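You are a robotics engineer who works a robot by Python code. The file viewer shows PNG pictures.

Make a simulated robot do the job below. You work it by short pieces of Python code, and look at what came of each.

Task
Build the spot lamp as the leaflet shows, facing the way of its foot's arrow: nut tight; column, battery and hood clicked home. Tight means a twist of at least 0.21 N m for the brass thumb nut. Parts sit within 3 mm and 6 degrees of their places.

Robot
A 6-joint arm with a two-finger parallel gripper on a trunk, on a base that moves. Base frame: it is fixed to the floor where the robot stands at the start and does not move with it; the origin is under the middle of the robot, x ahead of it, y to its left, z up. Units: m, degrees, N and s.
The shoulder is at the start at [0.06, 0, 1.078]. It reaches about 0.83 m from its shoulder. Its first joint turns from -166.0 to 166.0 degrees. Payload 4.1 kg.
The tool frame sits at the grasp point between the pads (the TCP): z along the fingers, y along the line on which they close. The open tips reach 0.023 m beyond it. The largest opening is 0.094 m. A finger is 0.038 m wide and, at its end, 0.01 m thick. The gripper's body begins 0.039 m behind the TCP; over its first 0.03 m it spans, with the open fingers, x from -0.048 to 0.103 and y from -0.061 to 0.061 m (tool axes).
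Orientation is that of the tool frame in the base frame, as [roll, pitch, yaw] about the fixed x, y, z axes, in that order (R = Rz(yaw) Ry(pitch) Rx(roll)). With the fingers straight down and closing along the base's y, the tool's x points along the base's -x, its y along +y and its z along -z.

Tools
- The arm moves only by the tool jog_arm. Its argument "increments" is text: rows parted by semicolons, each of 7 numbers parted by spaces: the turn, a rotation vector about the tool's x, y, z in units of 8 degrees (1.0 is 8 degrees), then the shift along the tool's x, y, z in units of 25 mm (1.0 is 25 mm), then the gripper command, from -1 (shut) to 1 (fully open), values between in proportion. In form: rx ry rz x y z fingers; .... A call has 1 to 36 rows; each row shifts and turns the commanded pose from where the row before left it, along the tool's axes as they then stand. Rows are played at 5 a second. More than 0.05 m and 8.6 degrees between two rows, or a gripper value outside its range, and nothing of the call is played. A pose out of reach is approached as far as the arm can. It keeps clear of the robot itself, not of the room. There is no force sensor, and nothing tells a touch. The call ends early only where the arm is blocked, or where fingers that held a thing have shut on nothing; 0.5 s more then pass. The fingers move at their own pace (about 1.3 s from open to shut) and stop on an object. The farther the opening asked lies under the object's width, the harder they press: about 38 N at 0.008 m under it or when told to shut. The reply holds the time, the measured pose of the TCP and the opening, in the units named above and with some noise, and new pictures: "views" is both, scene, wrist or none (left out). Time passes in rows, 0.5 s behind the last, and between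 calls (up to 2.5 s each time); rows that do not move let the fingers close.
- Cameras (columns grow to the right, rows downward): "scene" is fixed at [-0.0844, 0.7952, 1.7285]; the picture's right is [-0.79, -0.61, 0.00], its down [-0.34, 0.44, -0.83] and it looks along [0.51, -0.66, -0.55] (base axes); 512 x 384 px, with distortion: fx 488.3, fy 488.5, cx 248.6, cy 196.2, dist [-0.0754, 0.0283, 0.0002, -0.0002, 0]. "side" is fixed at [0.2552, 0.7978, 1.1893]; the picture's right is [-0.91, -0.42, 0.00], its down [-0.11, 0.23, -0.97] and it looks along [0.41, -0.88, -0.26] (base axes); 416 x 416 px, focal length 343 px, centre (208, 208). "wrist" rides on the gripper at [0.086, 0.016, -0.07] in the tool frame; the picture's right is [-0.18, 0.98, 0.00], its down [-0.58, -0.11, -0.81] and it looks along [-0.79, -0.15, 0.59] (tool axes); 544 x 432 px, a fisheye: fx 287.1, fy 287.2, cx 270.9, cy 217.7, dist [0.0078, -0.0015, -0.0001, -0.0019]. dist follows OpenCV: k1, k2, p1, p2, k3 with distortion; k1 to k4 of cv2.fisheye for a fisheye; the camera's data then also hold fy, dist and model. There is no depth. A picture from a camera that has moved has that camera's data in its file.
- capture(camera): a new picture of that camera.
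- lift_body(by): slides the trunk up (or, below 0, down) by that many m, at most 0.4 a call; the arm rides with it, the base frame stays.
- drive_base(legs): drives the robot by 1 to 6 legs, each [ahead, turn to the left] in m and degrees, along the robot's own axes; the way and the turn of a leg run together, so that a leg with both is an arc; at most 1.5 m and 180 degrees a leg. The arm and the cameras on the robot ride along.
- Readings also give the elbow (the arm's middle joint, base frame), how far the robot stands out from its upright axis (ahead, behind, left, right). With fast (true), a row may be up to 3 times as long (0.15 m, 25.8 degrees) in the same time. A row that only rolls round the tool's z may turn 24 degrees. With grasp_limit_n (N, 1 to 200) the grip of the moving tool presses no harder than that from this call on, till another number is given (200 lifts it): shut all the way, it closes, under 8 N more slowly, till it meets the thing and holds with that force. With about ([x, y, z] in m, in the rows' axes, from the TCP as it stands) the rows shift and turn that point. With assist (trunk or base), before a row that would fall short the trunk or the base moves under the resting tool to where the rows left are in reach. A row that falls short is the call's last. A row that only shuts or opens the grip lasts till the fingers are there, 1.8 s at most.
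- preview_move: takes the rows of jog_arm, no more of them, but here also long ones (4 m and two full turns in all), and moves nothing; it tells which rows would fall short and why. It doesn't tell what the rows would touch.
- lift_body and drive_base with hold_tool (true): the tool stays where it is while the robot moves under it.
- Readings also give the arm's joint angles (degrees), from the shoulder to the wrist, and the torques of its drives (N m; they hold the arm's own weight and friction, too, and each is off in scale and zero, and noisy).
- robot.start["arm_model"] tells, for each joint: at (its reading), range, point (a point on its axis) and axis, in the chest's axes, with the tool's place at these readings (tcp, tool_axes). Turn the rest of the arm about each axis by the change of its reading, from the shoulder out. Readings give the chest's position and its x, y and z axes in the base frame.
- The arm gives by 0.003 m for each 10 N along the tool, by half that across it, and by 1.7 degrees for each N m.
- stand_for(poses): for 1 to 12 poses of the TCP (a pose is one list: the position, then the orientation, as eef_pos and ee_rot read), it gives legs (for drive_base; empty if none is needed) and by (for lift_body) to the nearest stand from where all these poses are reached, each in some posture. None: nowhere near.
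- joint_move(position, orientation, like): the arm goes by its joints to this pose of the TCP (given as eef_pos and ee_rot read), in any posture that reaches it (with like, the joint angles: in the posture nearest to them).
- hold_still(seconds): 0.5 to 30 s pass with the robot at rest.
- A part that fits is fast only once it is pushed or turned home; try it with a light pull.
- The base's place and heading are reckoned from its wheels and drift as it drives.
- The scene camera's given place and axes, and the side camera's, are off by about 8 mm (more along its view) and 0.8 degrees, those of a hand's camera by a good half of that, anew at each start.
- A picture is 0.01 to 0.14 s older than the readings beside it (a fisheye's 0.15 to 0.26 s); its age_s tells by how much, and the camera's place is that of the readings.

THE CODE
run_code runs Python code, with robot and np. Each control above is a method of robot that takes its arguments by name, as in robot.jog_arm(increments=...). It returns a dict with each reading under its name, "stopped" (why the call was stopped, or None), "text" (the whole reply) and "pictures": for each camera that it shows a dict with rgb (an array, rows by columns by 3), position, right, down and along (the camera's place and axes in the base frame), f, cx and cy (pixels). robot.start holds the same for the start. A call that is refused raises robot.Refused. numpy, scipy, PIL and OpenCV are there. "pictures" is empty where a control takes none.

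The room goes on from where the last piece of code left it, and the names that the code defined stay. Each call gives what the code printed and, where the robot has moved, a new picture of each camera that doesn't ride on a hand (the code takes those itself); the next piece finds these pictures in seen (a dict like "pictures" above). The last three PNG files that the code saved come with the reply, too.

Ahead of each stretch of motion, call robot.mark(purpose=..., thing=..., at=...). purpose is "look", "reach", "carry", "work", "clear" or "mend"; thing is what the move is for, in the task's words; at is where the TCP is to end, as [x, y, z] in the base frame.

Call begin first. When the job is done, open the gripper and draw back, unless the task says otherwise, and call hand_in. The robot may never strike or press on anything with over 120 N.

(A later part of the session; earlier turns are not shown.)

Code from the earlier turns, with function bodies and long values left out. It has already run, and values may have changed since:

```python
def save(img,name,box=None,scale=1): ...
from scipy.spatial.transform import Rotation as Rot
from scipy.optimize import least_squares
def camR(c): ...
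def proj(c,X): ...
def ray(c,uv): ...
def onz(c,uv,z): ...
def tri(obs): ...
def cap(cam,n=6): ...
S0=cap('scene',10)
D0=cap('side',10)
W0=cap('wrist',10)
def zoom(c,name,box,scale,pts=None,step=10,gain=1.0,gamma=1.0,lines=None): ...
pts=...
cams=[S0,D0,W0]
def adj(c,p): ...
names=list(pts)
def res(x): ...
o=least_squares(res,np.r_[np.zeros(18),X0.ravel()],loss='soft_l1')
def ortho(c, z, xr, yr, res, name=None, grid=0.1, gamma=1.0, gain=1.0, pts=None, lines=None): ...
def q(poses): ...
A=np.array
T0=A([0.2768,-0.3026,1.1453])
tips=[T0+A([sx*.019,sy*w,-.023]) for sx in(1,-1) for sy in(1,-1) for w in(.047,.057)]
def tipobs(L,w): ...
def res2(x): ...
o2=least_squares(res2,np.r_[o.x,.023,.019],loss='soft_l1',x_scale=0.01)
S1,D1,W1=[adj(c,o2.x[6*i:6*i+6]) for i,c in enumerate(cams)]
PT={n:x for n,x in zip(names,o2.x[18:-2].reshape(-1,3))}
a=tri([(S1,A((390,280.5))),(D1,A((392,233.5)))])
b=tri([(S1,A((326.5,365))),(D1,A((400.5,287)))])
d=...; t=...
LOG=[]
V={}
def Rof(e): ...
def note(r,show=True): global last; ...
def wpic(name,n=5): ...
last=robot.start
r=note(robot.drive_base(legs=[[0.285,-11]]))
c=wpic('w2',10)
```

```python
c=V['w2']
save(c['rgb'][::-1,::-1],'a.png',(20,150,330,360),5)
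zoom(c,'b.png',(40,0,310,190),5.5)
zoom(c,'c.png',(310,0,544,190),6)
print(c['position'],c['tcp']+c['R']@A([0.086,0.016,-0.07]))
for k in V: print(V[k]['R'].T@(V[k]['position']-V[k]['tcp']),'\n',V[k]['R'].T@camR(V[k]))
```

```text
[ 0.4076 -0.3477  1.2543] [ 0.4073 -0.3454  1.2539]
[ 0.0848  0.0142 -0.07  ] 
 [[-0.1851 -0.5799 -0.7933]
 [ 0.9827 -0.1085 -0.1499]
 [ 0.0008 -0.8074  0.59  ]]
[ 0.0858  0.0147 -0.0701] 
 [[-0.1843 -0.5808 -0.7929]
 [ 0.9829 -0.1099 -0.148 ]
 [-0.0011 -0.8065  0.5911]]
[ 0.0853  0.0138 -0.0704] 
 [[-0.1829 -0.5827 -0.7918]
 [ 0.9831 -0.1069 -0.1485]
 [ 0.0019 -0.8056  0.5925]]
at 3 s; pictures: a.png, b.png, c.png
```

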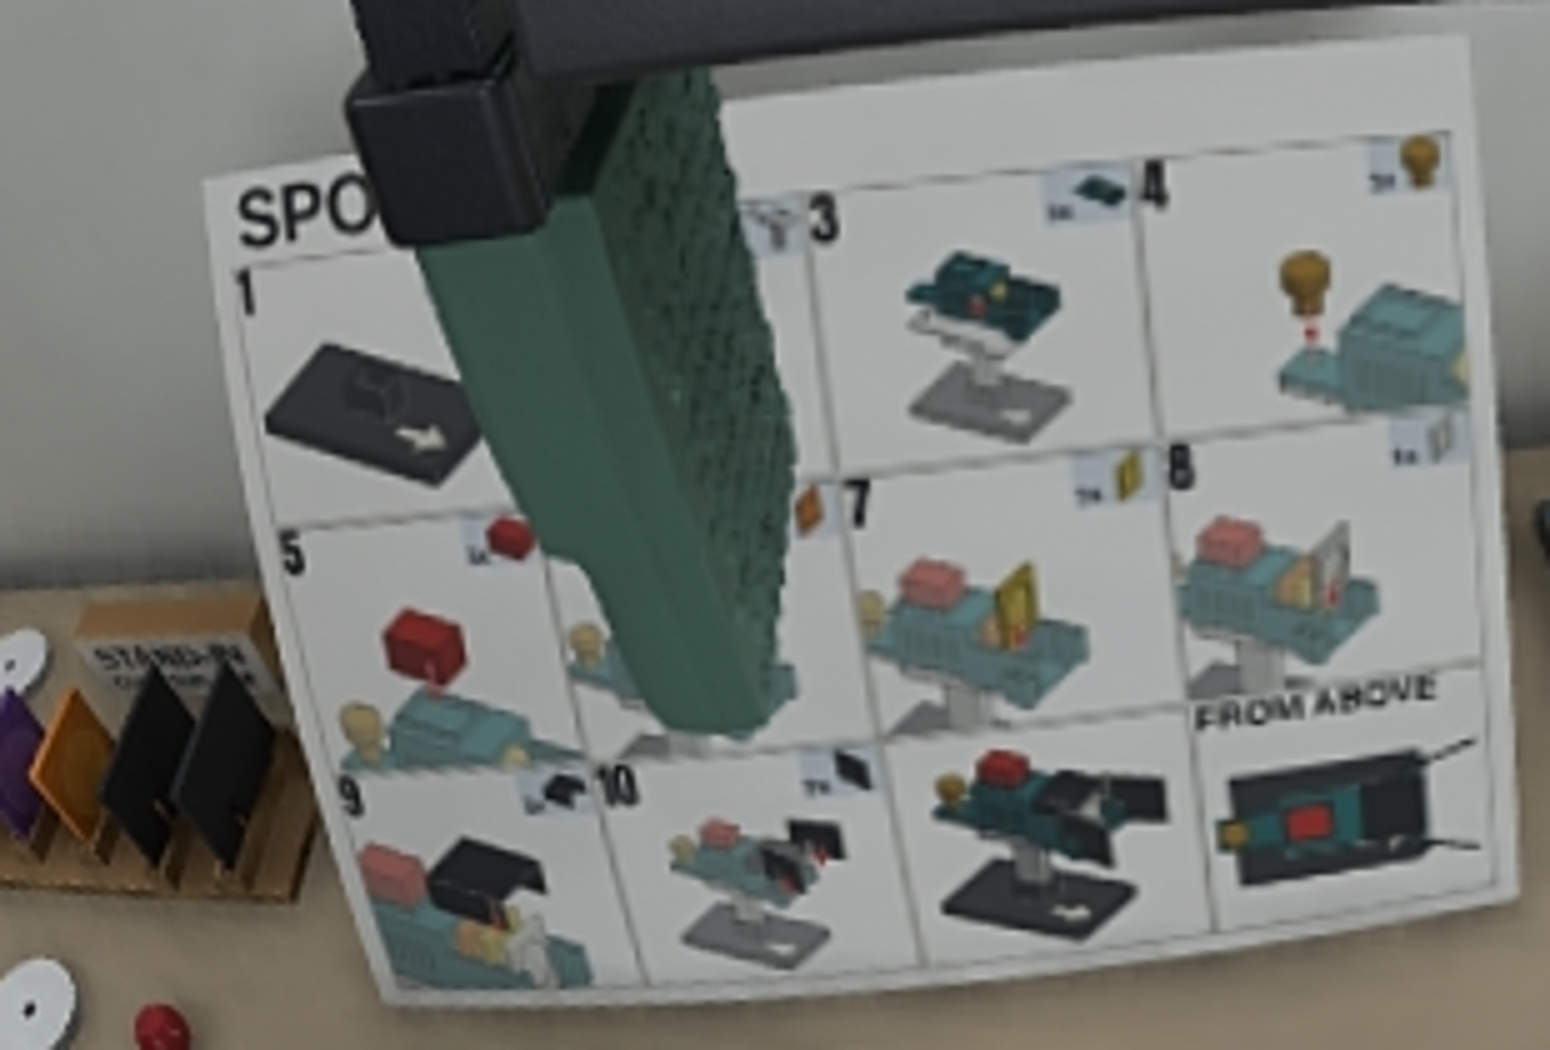

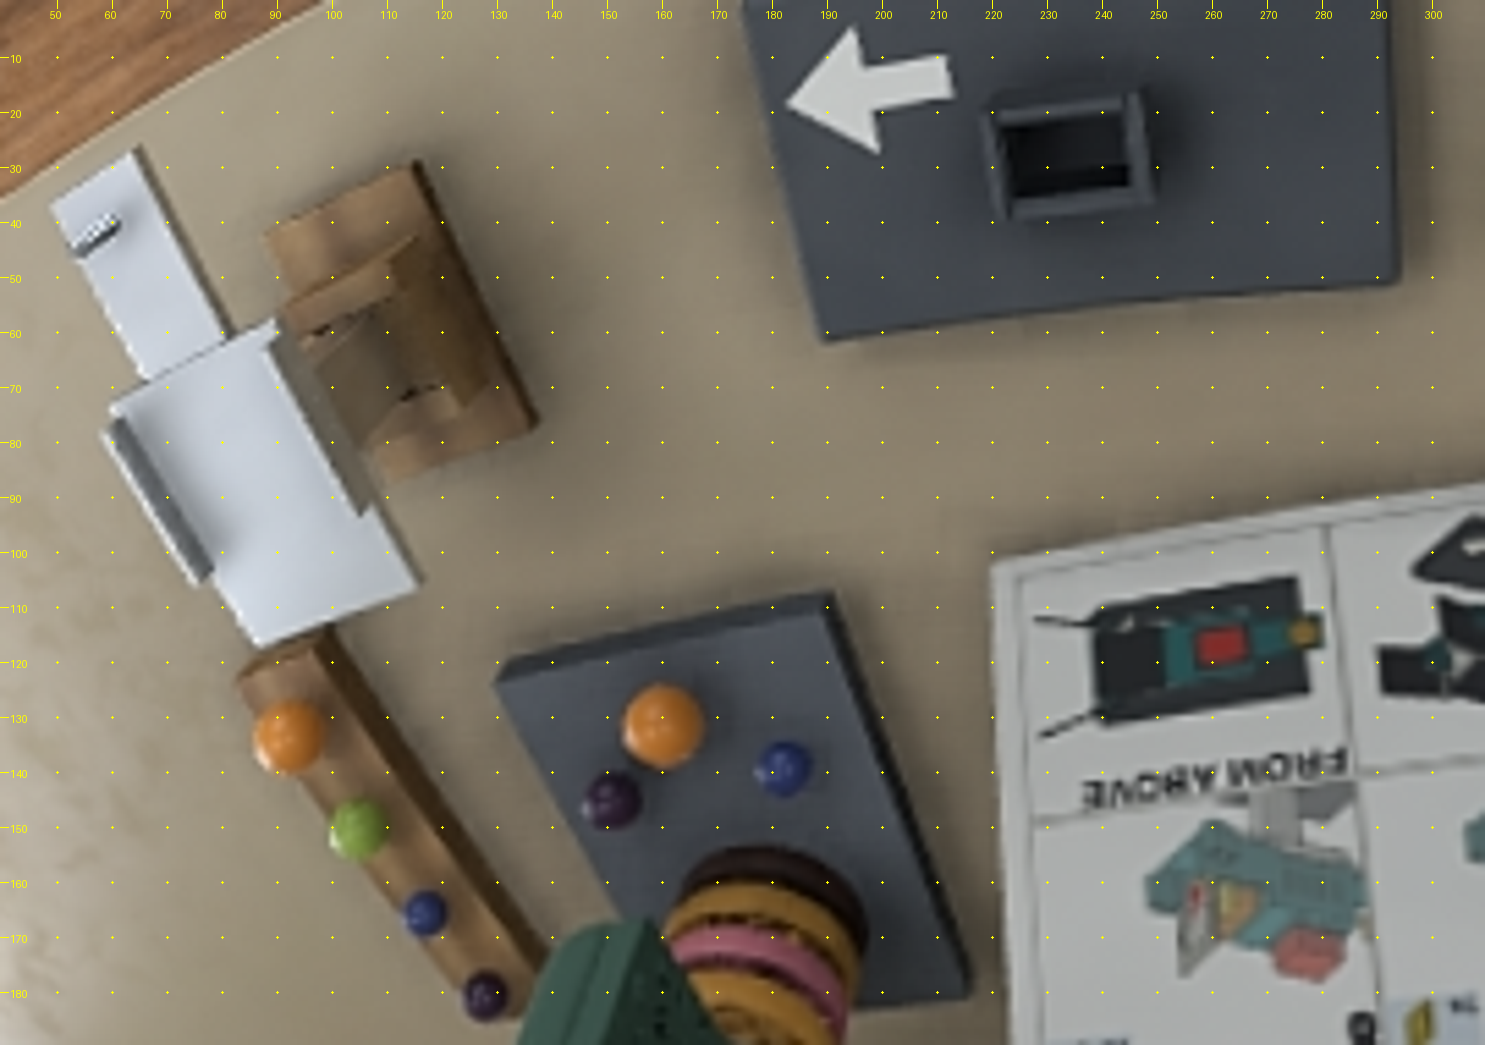

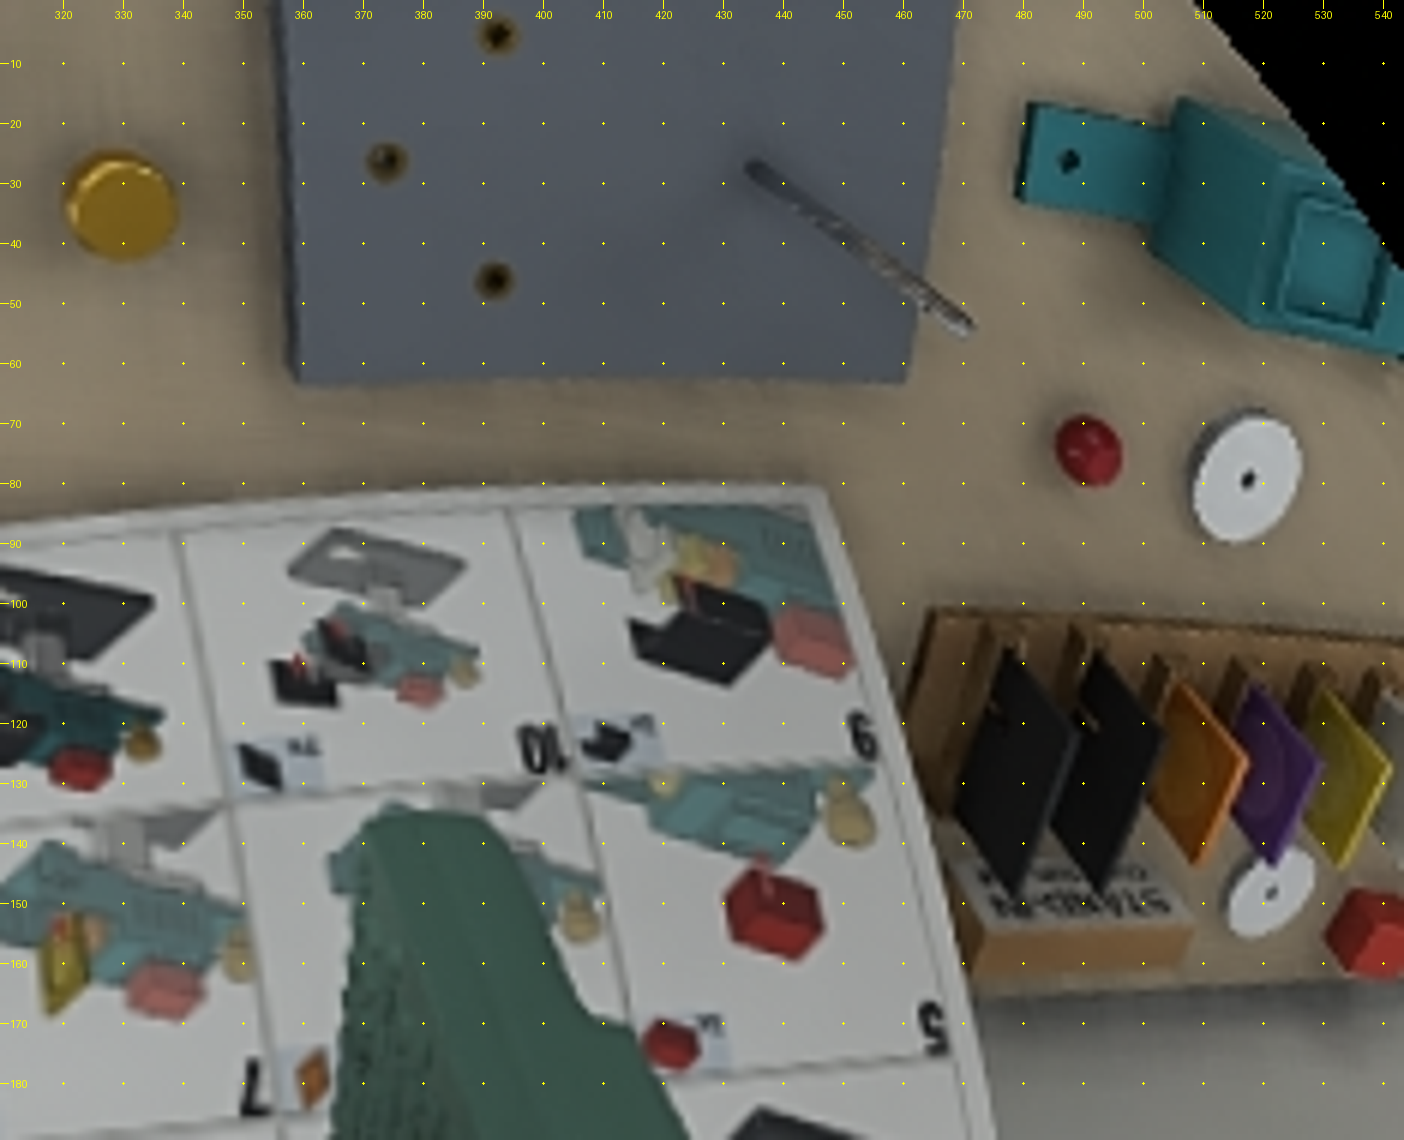

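```python
OB={} # view -> {name:uv}
OB['w0']={n:v[2] for n,v in pts.items() if v[2] and n in('foot_nl','foot_nr','foot_fl','foot_fr','arrow','nut','studtip','green','wd1','hole','tail1','tail2','yel_n','yel_f')}
OB['w0'].update({'ct_r':(61.3,137.3),'ct_l':(76.2,134.3),'cf_l':(116.3,197.3),'cb_l':(97.7,161.6)})
OB['w2']={'foot_fl':(294,51.2),'foot_fr':(189,61.9),'arrow':(182,18.4),'nut':(329.9,34.2),'studtip':(52.5,44.5),'green':(104.5,150.5),'wd1':(517.4,79.4),'hole':(487.7,26.2),'tail1':(482,16.5),'tail2':(479.7,33.3),
 'yel_n':(541.3,127.5),'yel_f':(532.7,143.8),'ct_r':(48.5,37),'ct_l':(63.8,26.8),'cf_l':(115.5,106.5),'cf_r':(86.5,117.6),'cb_l':(89.3,57.5),'cherry':(490.8,74.5),'wd3':(521.5,148.3),'or_n':(516.7,126.5),'or_f':(508.7,143.3)}
OB['S']={n:v[0] for n,v in pts.items() if v[0]};OB['D']={n:v[1] for n,v in pts.items() if v[1] and n!='hole'}
HE0_t=np.mean([V[k]['R'].T@(V[k]['position']-V[k]['tcp']) for k in V],0)
HE0_R=Rot.from_matrix([V[k]['R'].T@camR(V[k]) for k in V]).mean().as_matrix()
HE=np.zeros(6)
def mkcam(c,p,R,he=None):
    he=HE if he is None else he
    c=dict(c);Rc=R@Rot.from_rotvec(he[:3]).as_matrix()@HE0_R
    c['position']=p+R@(HE0_t+he[3:]);c['right'],c['down'],c['along']=Rc.T;c['p']=p;c['Rt']=R;return c
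def pose_of(c):
    Rc=camR(c)@HE0_R.T;R=Rot.from_matrix([Rc,c['R']]).mean().as_matrix()
    return (c['tcp']+c['position']-R@HE0_t)/2,R
TIP=[((1,-.047),(157,166.3)),((-1,-.047),(187,212.5)),((1,.047),(369,136))]
C={}
from scipy.sparse import lil_matrix
def BA(verbose=True,sp=0.0005,sr=0.08,show=None):
    global HE,PT,C,TIPL,TIPW
    wv=[k for k in OB if k not in('S','D')]
    cnt={}
    for k in OB:
        for n in OB[k]: cnt[n]=cnt.get(n,0)+1
    nm=[n for n in cnt if cnt[n]>1];ix={n:i for i,n in enumerate(nm)}
    P0={k:pose_of(V[k]) for k in wv}
    n0=26+6*len(wv)
    def getc(x):
        cs={'S':adj(S0,x[6:12]),'D':adj(D0,x[12:18])}
        for i,k in enumerate(wv):
            p,R=P0[k];d=x[26+6*i:32+6*i]
            p=p+d[3:];R=Rot.from_rotvec(d[:3]).as_matrix()@R
            if k in('w0','w1'):
                Q=Rot.from_rotvec(x[18:21]).as_matrix();p=Q@p+x[21:24];R=Q@R
            cs[k]=mkcam(V[k],p,R,x[:6])
        return cs
    x0=np.zeros(n0);x0[:6]=HE;x0[24:26]=.023,.019
    cs=getc(x0)
    X0=A([tri([(cs[k],A(OB[k][n])) for k in OB if n in OB[k]])[0] for n in nm])
    ob={k:([ix[n] for n in OB[k] if n in ix],A([OB[k][n] for n in OB[k] if n in ix])) for k in OB}
    rd=np.radians
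    sig=np.r_[[rd(.35)]*3,[.004]*3,([rd(.6)]*3+[.008]*3)*2,[rd(.05),rd(.05),rd(.7),.005,.005,.0005],[.001,.0004],([rd(sr)]*3+[sp]*3)*len(wv)]
    mu=np.zeros(n0);mu[24:26]=.023,.019
    def f(x):
        cs=getc(x);X=x[n0:].reshape(-1,3);r=[(x[:n0]-mu)/sig]
        ct=mkcam(V['w0'],np.zeros(3),np.eye(3),x[:6])
        r.append(((proj(ct,[[a*x[25],y,x[24]] for (a,y),_ in TIP])-A([u for _,u in TIP]))/1.0).ravel())
        for k in OB:
            if len(ob[k][0]): r.append(((proj(cs[k],X[ob[k][0]])-ob[k][1])/0.4).ravel())
        return np.concatenate(r)
    o=least_squares(f,np.r_[x0,X0.ravel()],loss='soft_l1',f_scale=1.5,x_scale=0.005,max_nfev=40)
    HE=o.x[:6];C=getc(o.x);PT={n:x for n,x in zip(nm,o.x[n0:].reshape(-1,3))};TIPL,TIPW=o.x[24:26]
    if verbose:
        sd=np.sqrt(np.diag(np.linalg.pinv(o.jac.T@o.jac)))
        print('cost',o.cost,'HE',np.degrees(HE[:3]),HE[3:],'sd',np.degrees(sd[:3]),sd[3:6],'odo',o.x[18:26])
        for i,k in enumerate(wv): print(k,np.degrees(o.x[26+6*i:29+6*i]).round(2),(o.x[29+6*i:32+6*i]*1e3).round(1))
        for n in nm:
            e={k:np.round(np.linalg.norm(proj(C[k],PT[n])[0]-OB[k][n]),1).item() for k in OB if n in OB[k]}
            if show is None or any(n.startswith(s) for s in show) or max(e.values())>1.2: print(n,PT[n],e)
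BA()
```

```text
cost 26.80341180222579 HE [-0.0162 -0.1647 -0.8306] [0.0087 0.0047 0.0009] sd [0.2287 0.2189 0.2612] [0.0007 0.0007 0.0012] odo [ 0.0002  0.0001 -0.0094  0.0054  0.0028 -0.0001  0.0229  0.0187]
w0 [ 0.03 -0.02 -0.02] [ 0.   0.  -0.1]
w2 [-0.03  0.01  0.05] [-0.1 -0.   0.1]
foot_nl [ 0.465  -0.3354  0.8041] {'w0': 0.0, 'S': 0.1, 'D': 0.1}
foot_nr [ 0.4139 -0.4985  0.8028] {'w0': 0.1, 'S': 0.2, 'D': 0.1}
foot_fl [ 0.5706 -0.3685  0.8024] {'w0': 0.1, 'w2': 0.2, 'S': 0.4}
foot_fr [ 0.5203 -0.5336  0.8013] {'w0': 0.2, 'w2': 0.2, 'S': 0.2}
arrow [ 0.4469 -0.5036  0.805 ] {'w0': 0.0, 'w2': 0.2, 'S': 0.5}
nut [ 0.554  -0.3068  0.8197] {'w0': 0.2, 'w2': 0.3, 'S': 0.3, 'D': 0.2}
studtip [ 0.3597 -0.6402  0.9117] {'w0': 0.6, 'w2': 0.7, 'S': 0.2, 'D': 0.6}
green [ 0.5975 -0.8117  0.8095] {'w0': 0.2, 'w2': 0.1, 'S': 0.4, 'D': 0.1}
wd1 [0.719  0.0751 0.7971] {'w0': 0.2, 'w2': 0.1, 'S': 0.1, 'D': 0.1}
hole [ 0.5953 -0.012   0.7951] {'w0': 0.2, 'w2': 0.1, 'S': 0.0}
tail1 [ 0.5769 -0.0239  0.7927] {'w0': 0.6, 'w2': 0.3, 'S': 0.3, 'D': 0.4}
tail2 [ 0.6088 -0.0298  0.7928] {'w0': 0.3, 'w2': 0.3, 'S': 0.2}
yel_n [0.8109 0.1257 0.8563] {'w0': 0.1, 'w2': 0.2, 'S': 0.2, 'D': 0.2}
yel_f [0.8604 0.1175 0.8536] {'w0': 0.6, 'w2': 0.3, 'S': 0.1, 'D': 0.1}
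ct_r [ 0.3426 -0.6569  0.891 ] {'w0': 0.1, 'w2': 0.1}
ct_l [ 0.3484 -0.6247  0.8895] {'w0': 0.1, 'w2': 0.1}
cf_l [ 0.5008 -0.6373  0.8936] {'w0': 0.2, 'w2': 0.2}
cb_l [ 0.4121 -0.6212  0.8899] {'w0': 0.1, 'w2': 0.1}
cherry [ 0.698  -0.0029  0.7993] {'w2': 0.2, 'S': 0.2, 'D': 0.3}
wd3 [0.9342 0.142  0.7969] {'w2': 0.0, 'S': 0.1, 'D': 0.1}
or_n [0.7948 0.0449 0.8555] {'w2': 0.1, 'S': 0.1, 'D': 0.3}
or_f [0.8441 0.0365 0.8527] {'w2': 0.1, 'S': 0.2, 'D': 0.0}
sock [ 0.4915 -0.4342  0.8303] {'S': 0.0, 'D': 0.0}
wd2 [0.8722 0.237  0.7998] {'S': 0.1, 'D': 0.1}
white_n [0.8189 0.1657 0.857 ] {'S': 0.2, 'D': 0.2}
white_f [0.8647 0.1609 0.8573] {'S': 0.0, 'D': 0.0}
d1_n [0.773  0.0065 0.8586] {'S': 0.5, 'D': 0.5}
d1_f [ 0.8446 -0.0086  0.8557] {'S': 0.0, 'D': 0.0}
d2_n [ 0.7646 -0.0333  0.8587] {'S': 0.2, 'D': 0.2}
d2_f [ 0.8375 -0.0493  0.855 ] {'S': 0.4, 'D': 0.4}
hood1 [0.938  0.3438 0.8176] {'S': 0.1, 'D': 0.0}
hood2 [0.9322 0.2885 0.8171] {'S': 0.3, 'D': 0.2}
hood3 [0.8751 0.2947 0.8163] {'S': 0.2, 'D': 0.2}
hood4 [0.8815 0.3508 0.816 ] {'S': 0.1, 'D': 0.1}
hood4b [0.8825 0.3495 0.7929] {'S': 0.1, 'D': 0.0}
bat [0.963  0.2224 0.8195] {'S': 0.3, 'D': 0.3}
rack [0.807  0.1919 0.792 ] {'S': 0.1, 'D': 0.1}
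at 3 s; pictures: none, as the robot has not moved
```

```python
from scipy.spatial.transform import Slerp
def Rd(yaw,lean=0):
    # tool down, tool x at world yaw; lean>0: fingers swing away from the camera side
    return Rot.from_euler('z',yaw,degrees=True).as_matrix()@np.diag([1,-1,-1.])@Rot.from_euler('y',-lean,degrees=True).as_matrix()
def g_of(w): return float(np.clip(2*w/0.0941-1,-1,1))
CMD=[A(last['eef_pos']),Rof(last['ee_rot'])];GRIP=1.0
def fmt(rows): return '; '.join(' '.join('%.4f'%v for v in r) for r in rows)
def rows_from(poses,grips,start):
    p,R=start;rows=[]
    for (p2,R2),g in zip(poses,grips):
        rows.append(list(np.degrees(Rot.from_matrix(R.T@R2).as_rotvec())/8)+list(R.T@(p2-p)/.025)+[g]);p,R=p2,R2
    return rows
def plan(wps,start,v=0.03,w=7.5,smooth=2,ease=True):
    P=[start[0]]+[A(a[0],float) for a in wps];Rs=[start[1]]
    for a in wps: Rs.append(a[1] if a[1] is not None else Rs[-1])
    ts=[0]
    for i in range(len(wps)):
        vi=wps[i][2] if len(wps[i])>2 else v
        ts.append(ts[-1]+max(np.linalg.norm(P[i+1]-P[i])/vi,np.degrees(Rot.from_matrix(Rs[i].T@Rs[i+1]).magnitude())/w,1e-3))
    ts=A(ts);P=A(P);sl=Slerp(ts,Rot.from_matrix(Rs));sm=smooth if ts[-1]>2 else 0
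    n=int(np.ceil(ts[-1]+sm));out=[]
    for t in np.linspace(0,ts[-1]+sm,n+1)[1:]:
        tt=np.clip(np.linspace(t-sm,t,9),0,ts[-1])
        out.append((A([np.interp(tt,ts,P[:,k]).mean() for k in range(3)]),sl(tt).mean().as_matrix()))
    return out
def here(): return [A(last['eef_pos']),Rof(last['ee_rot'])]
def go(wps,grip=None,v=0.03,w=7.5,smooth=2,dry=False,start=None,hold=0,**kw):
    global CMD,GRIP
    st=start or CMD;ps=plan(wps,st,v,w,smooth);ps+=[ps[-1]]*hold;g=GRIP if grip is None else grip
    rows=rows_from(ps,[g]*len(ps),st)
    if dry:
        k=int(np.ceil(len(ps)/36));pp=ps[::-1][::k][::-1]
        print(len(rows),robot.preview_move(increments=fmt(rows_from(pp,[g]*len(pp),st)))['text']);return
    for i in range(0,len(rows),36):
        r=note(robot.jog_arm(increments=fmt(rows[i:i+36]),**kw))
        if r['stopped']: print(r['text']);CMD=here();GRIP=g;raise RuntimeError('stopped')
    CMD=[ps[-1][0],ps[-1][1]];GRIP=g
    print('  err mm',((A(r['eef_pos'])-CMD[0])*1e3).round(1),'deg',np.degrees(Rot.from_matrix(Rof(r['ee_rot'])@CMD[1].T).as_rotvec()).round(2))
    return r
def grip(g,extra=1,**kw):
    global GRIP
    GRIP=g;return note(robot.jog_arm(increments=fmt([[0]*6+[g]]*(1+extra)),**kw))
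go([((0.47,-0.50,1.07),Rd(169.5)),((0.444,-0.657,0.965),Rd(169.5))],dry=True)
robot.mark(purpose='reach',thing='column',at=[0.444,-0.657,0.895])
go([((0.468,-0.505,1.07),Rd(169.5))],hold=1);wpic('w3')
go([((0.444,-0.657,0.965),Rd(169.5))],hold=1);wpic('w4')
zoom(V['w3'],'a.png',(0,0,544,290),2.9,step=20);zoom(V['w4'],'b.png',(0,0,544,290),2.9,step=20)
```

```text
14 every row is in reach
t 5.0 pos [0.4659, -0.5069, 1.0718] rot [-180.0, -0.1, 169.5] gap 0.0941 stop None 
  q [62.7, 26.8, 0.0, 92.0, -0.1, 61.1, -63.7] tau [0.05, -23.92, -0.65, -6.3, -0.11, -0.21, 0.06] chest [0.276, -0.0278, 1.1171]
  err mm [-2.1 -1.9  1.8] deg [0.02 0.1  0.  ]
t 7.4 pos [0.4427, -0.6583, 0.9664] rot [-180.0, -0.1, 169.5] gap 0.0941 stop None 
  q [68.5, 64.6, 0.0, 44.3, -0.1, 71.0, -69.5] tau [0.07, -33.6, -0.62, -6.68, -0.08, -0.21, 0.03] chest [0.276, -0.0279, 1.1171]
  err mm [-1.3 -1.3  1.4] deg [0.02 0.1  0.  ]
at 7 s; pictures: scene, side, a.png, b.png
```

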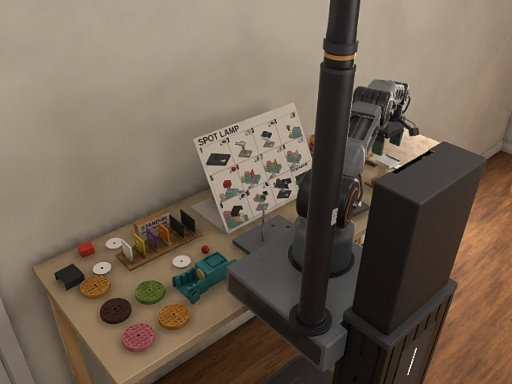

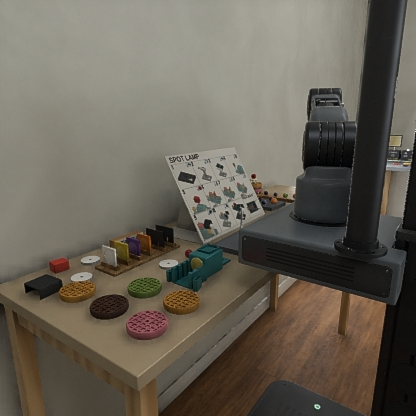

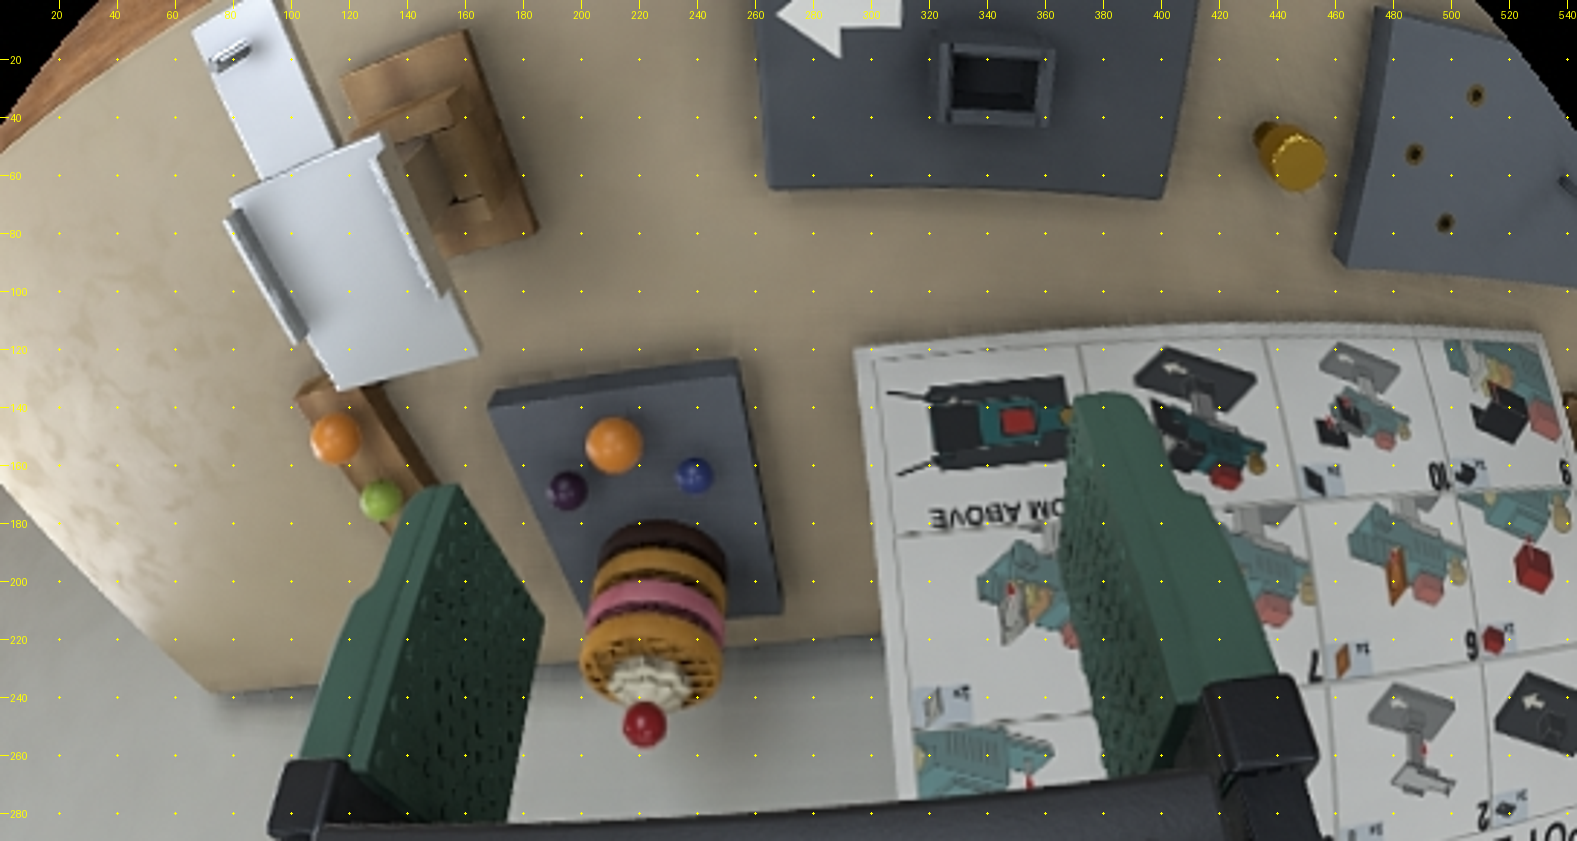

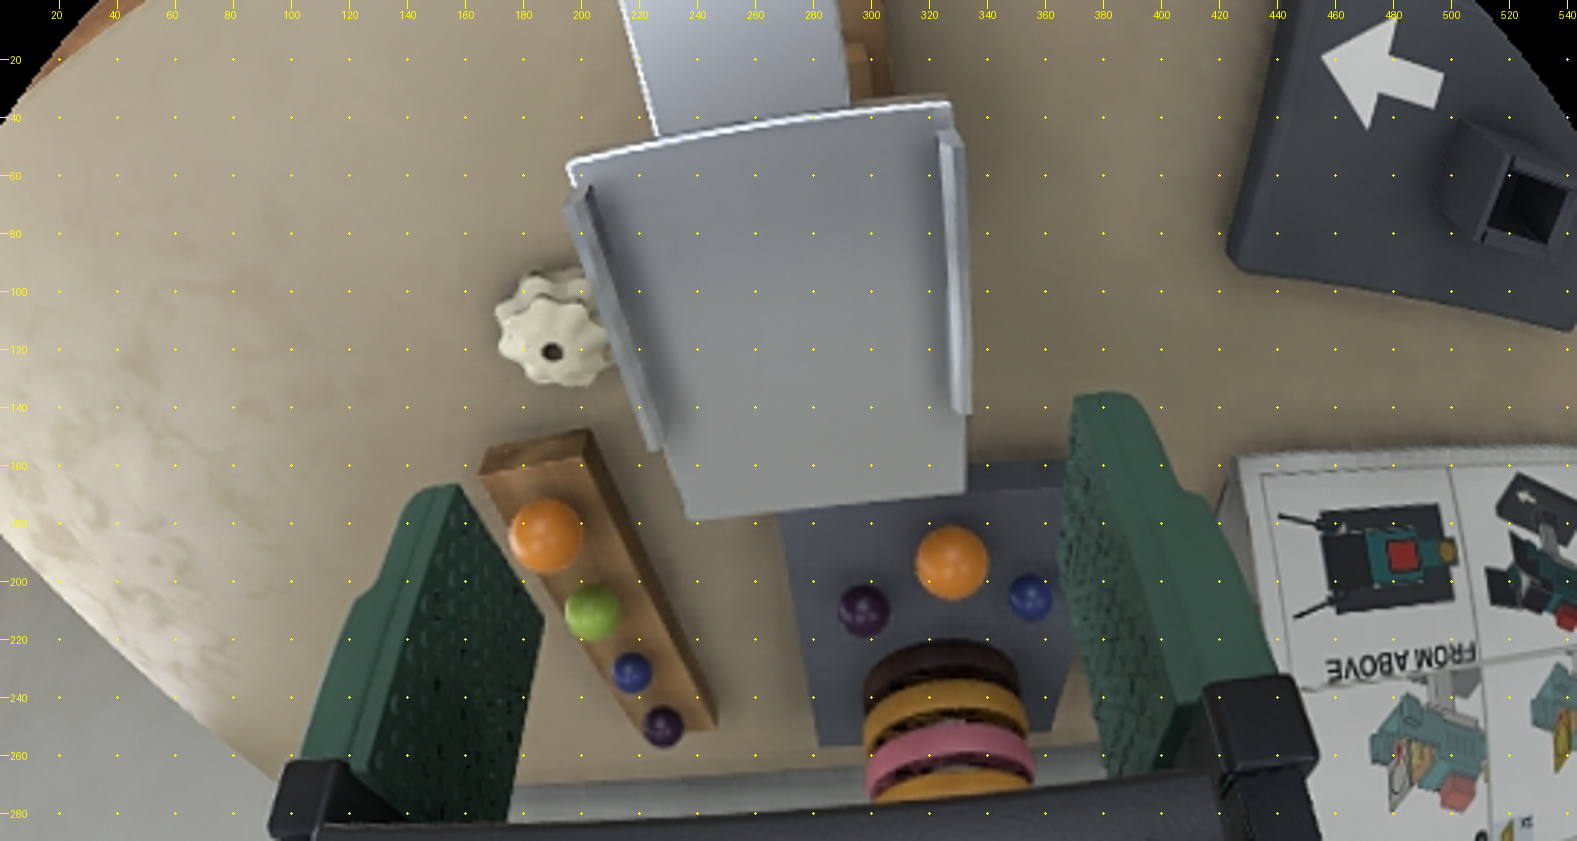

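```python
zoom(V['w3'],'a.png',(55,0,275,190),6);zoom(V['w3'],'b.png',(255,0,515,130),6,gamma=0.6);zoom(V['w4'],'c.png',(410,0,544,170),7,gamma=0.6)
```

```text
at 7 s; pictures: a.png, b.png, c.png
```

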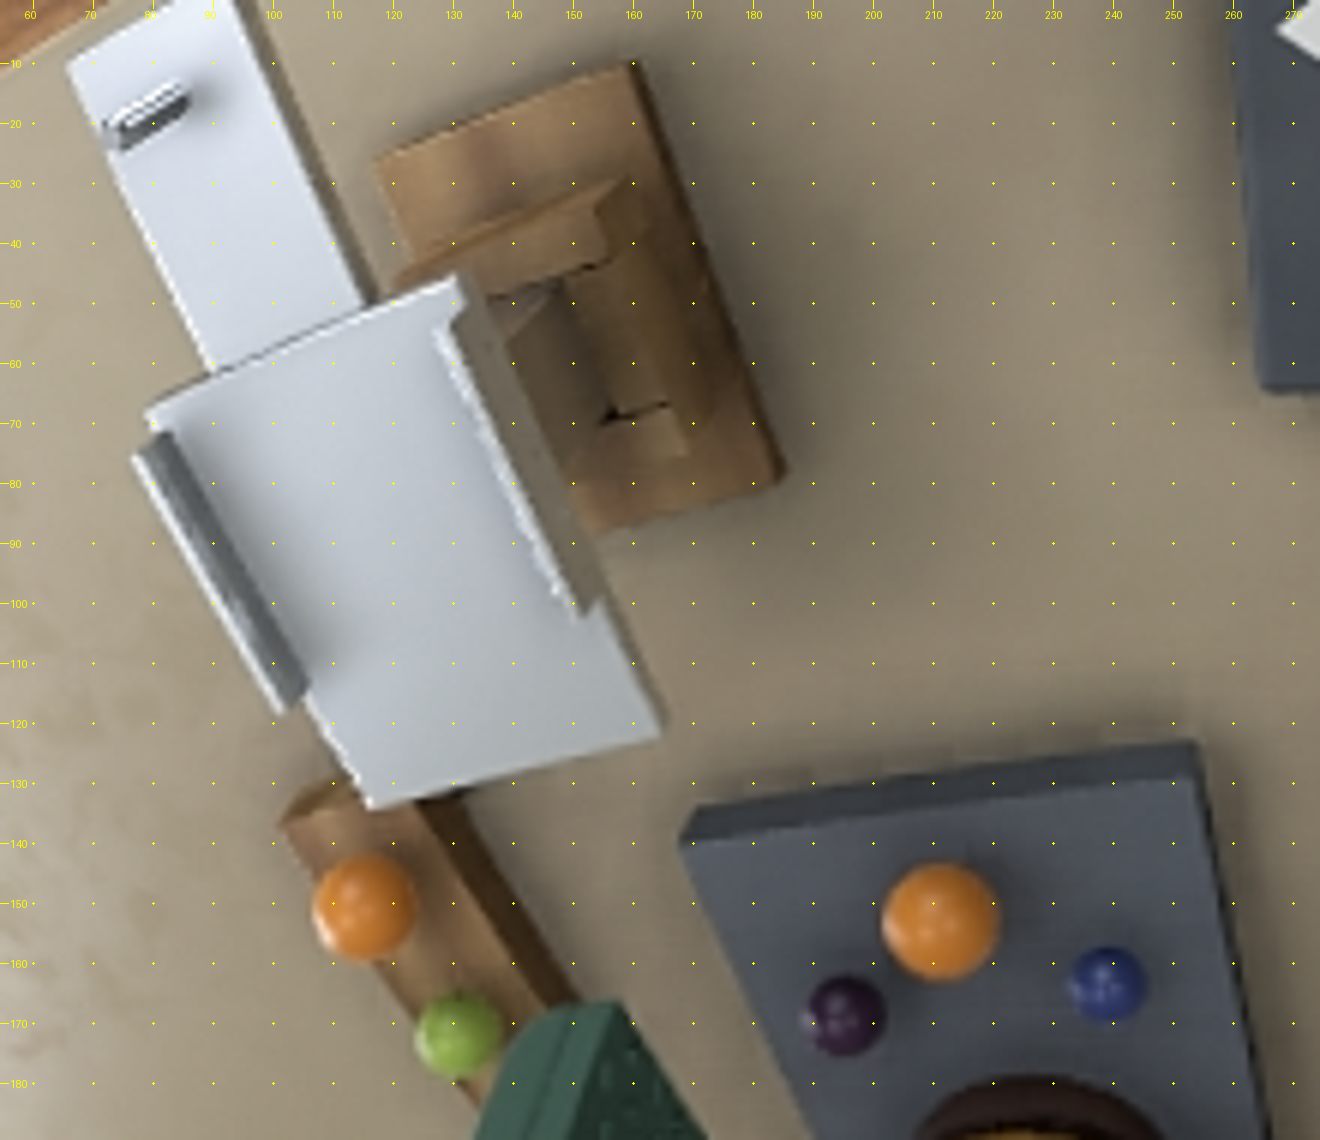

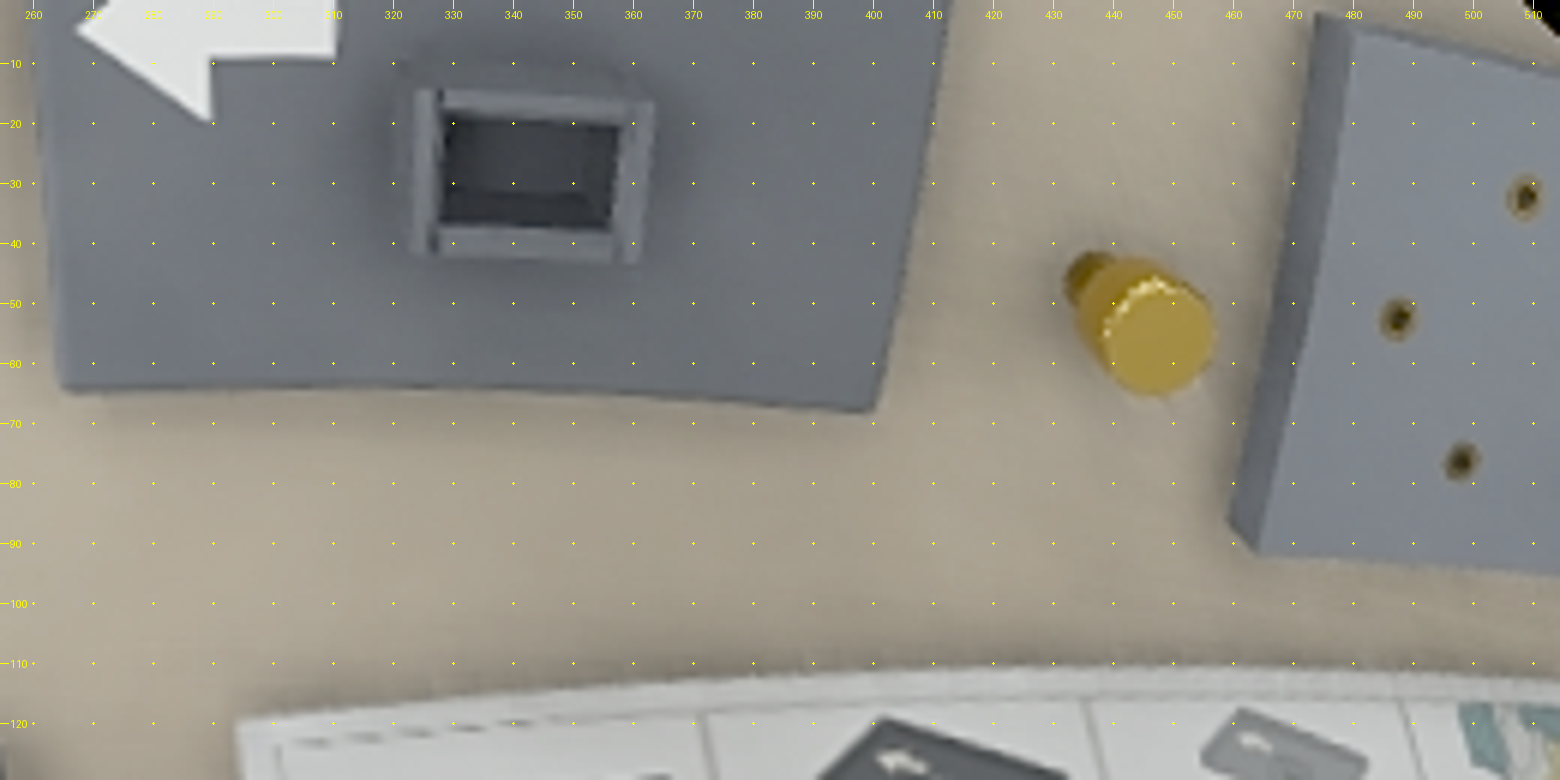

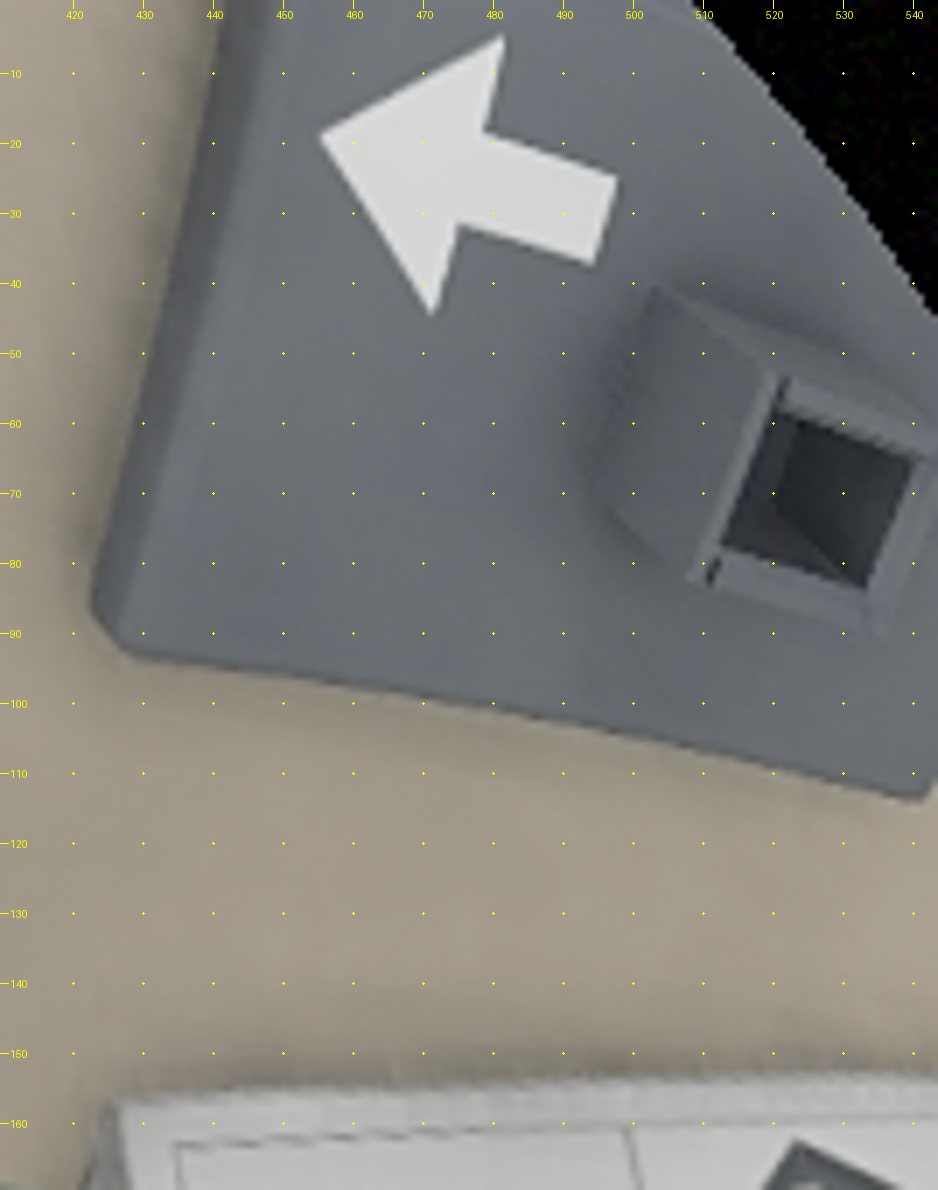

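```python
zoom(V['w4'],'a.png',(165,20,375,265),5);zoom(V['w3'],'b.png',(315,5,372,52),18,gamma=0.6,step=5);zoom(V['w2'],'c.png',(210,8,258,46),20,gamma=0.6,step=5)
```

```text
at 7 s; pictures: a.png, b.png, c.png
```

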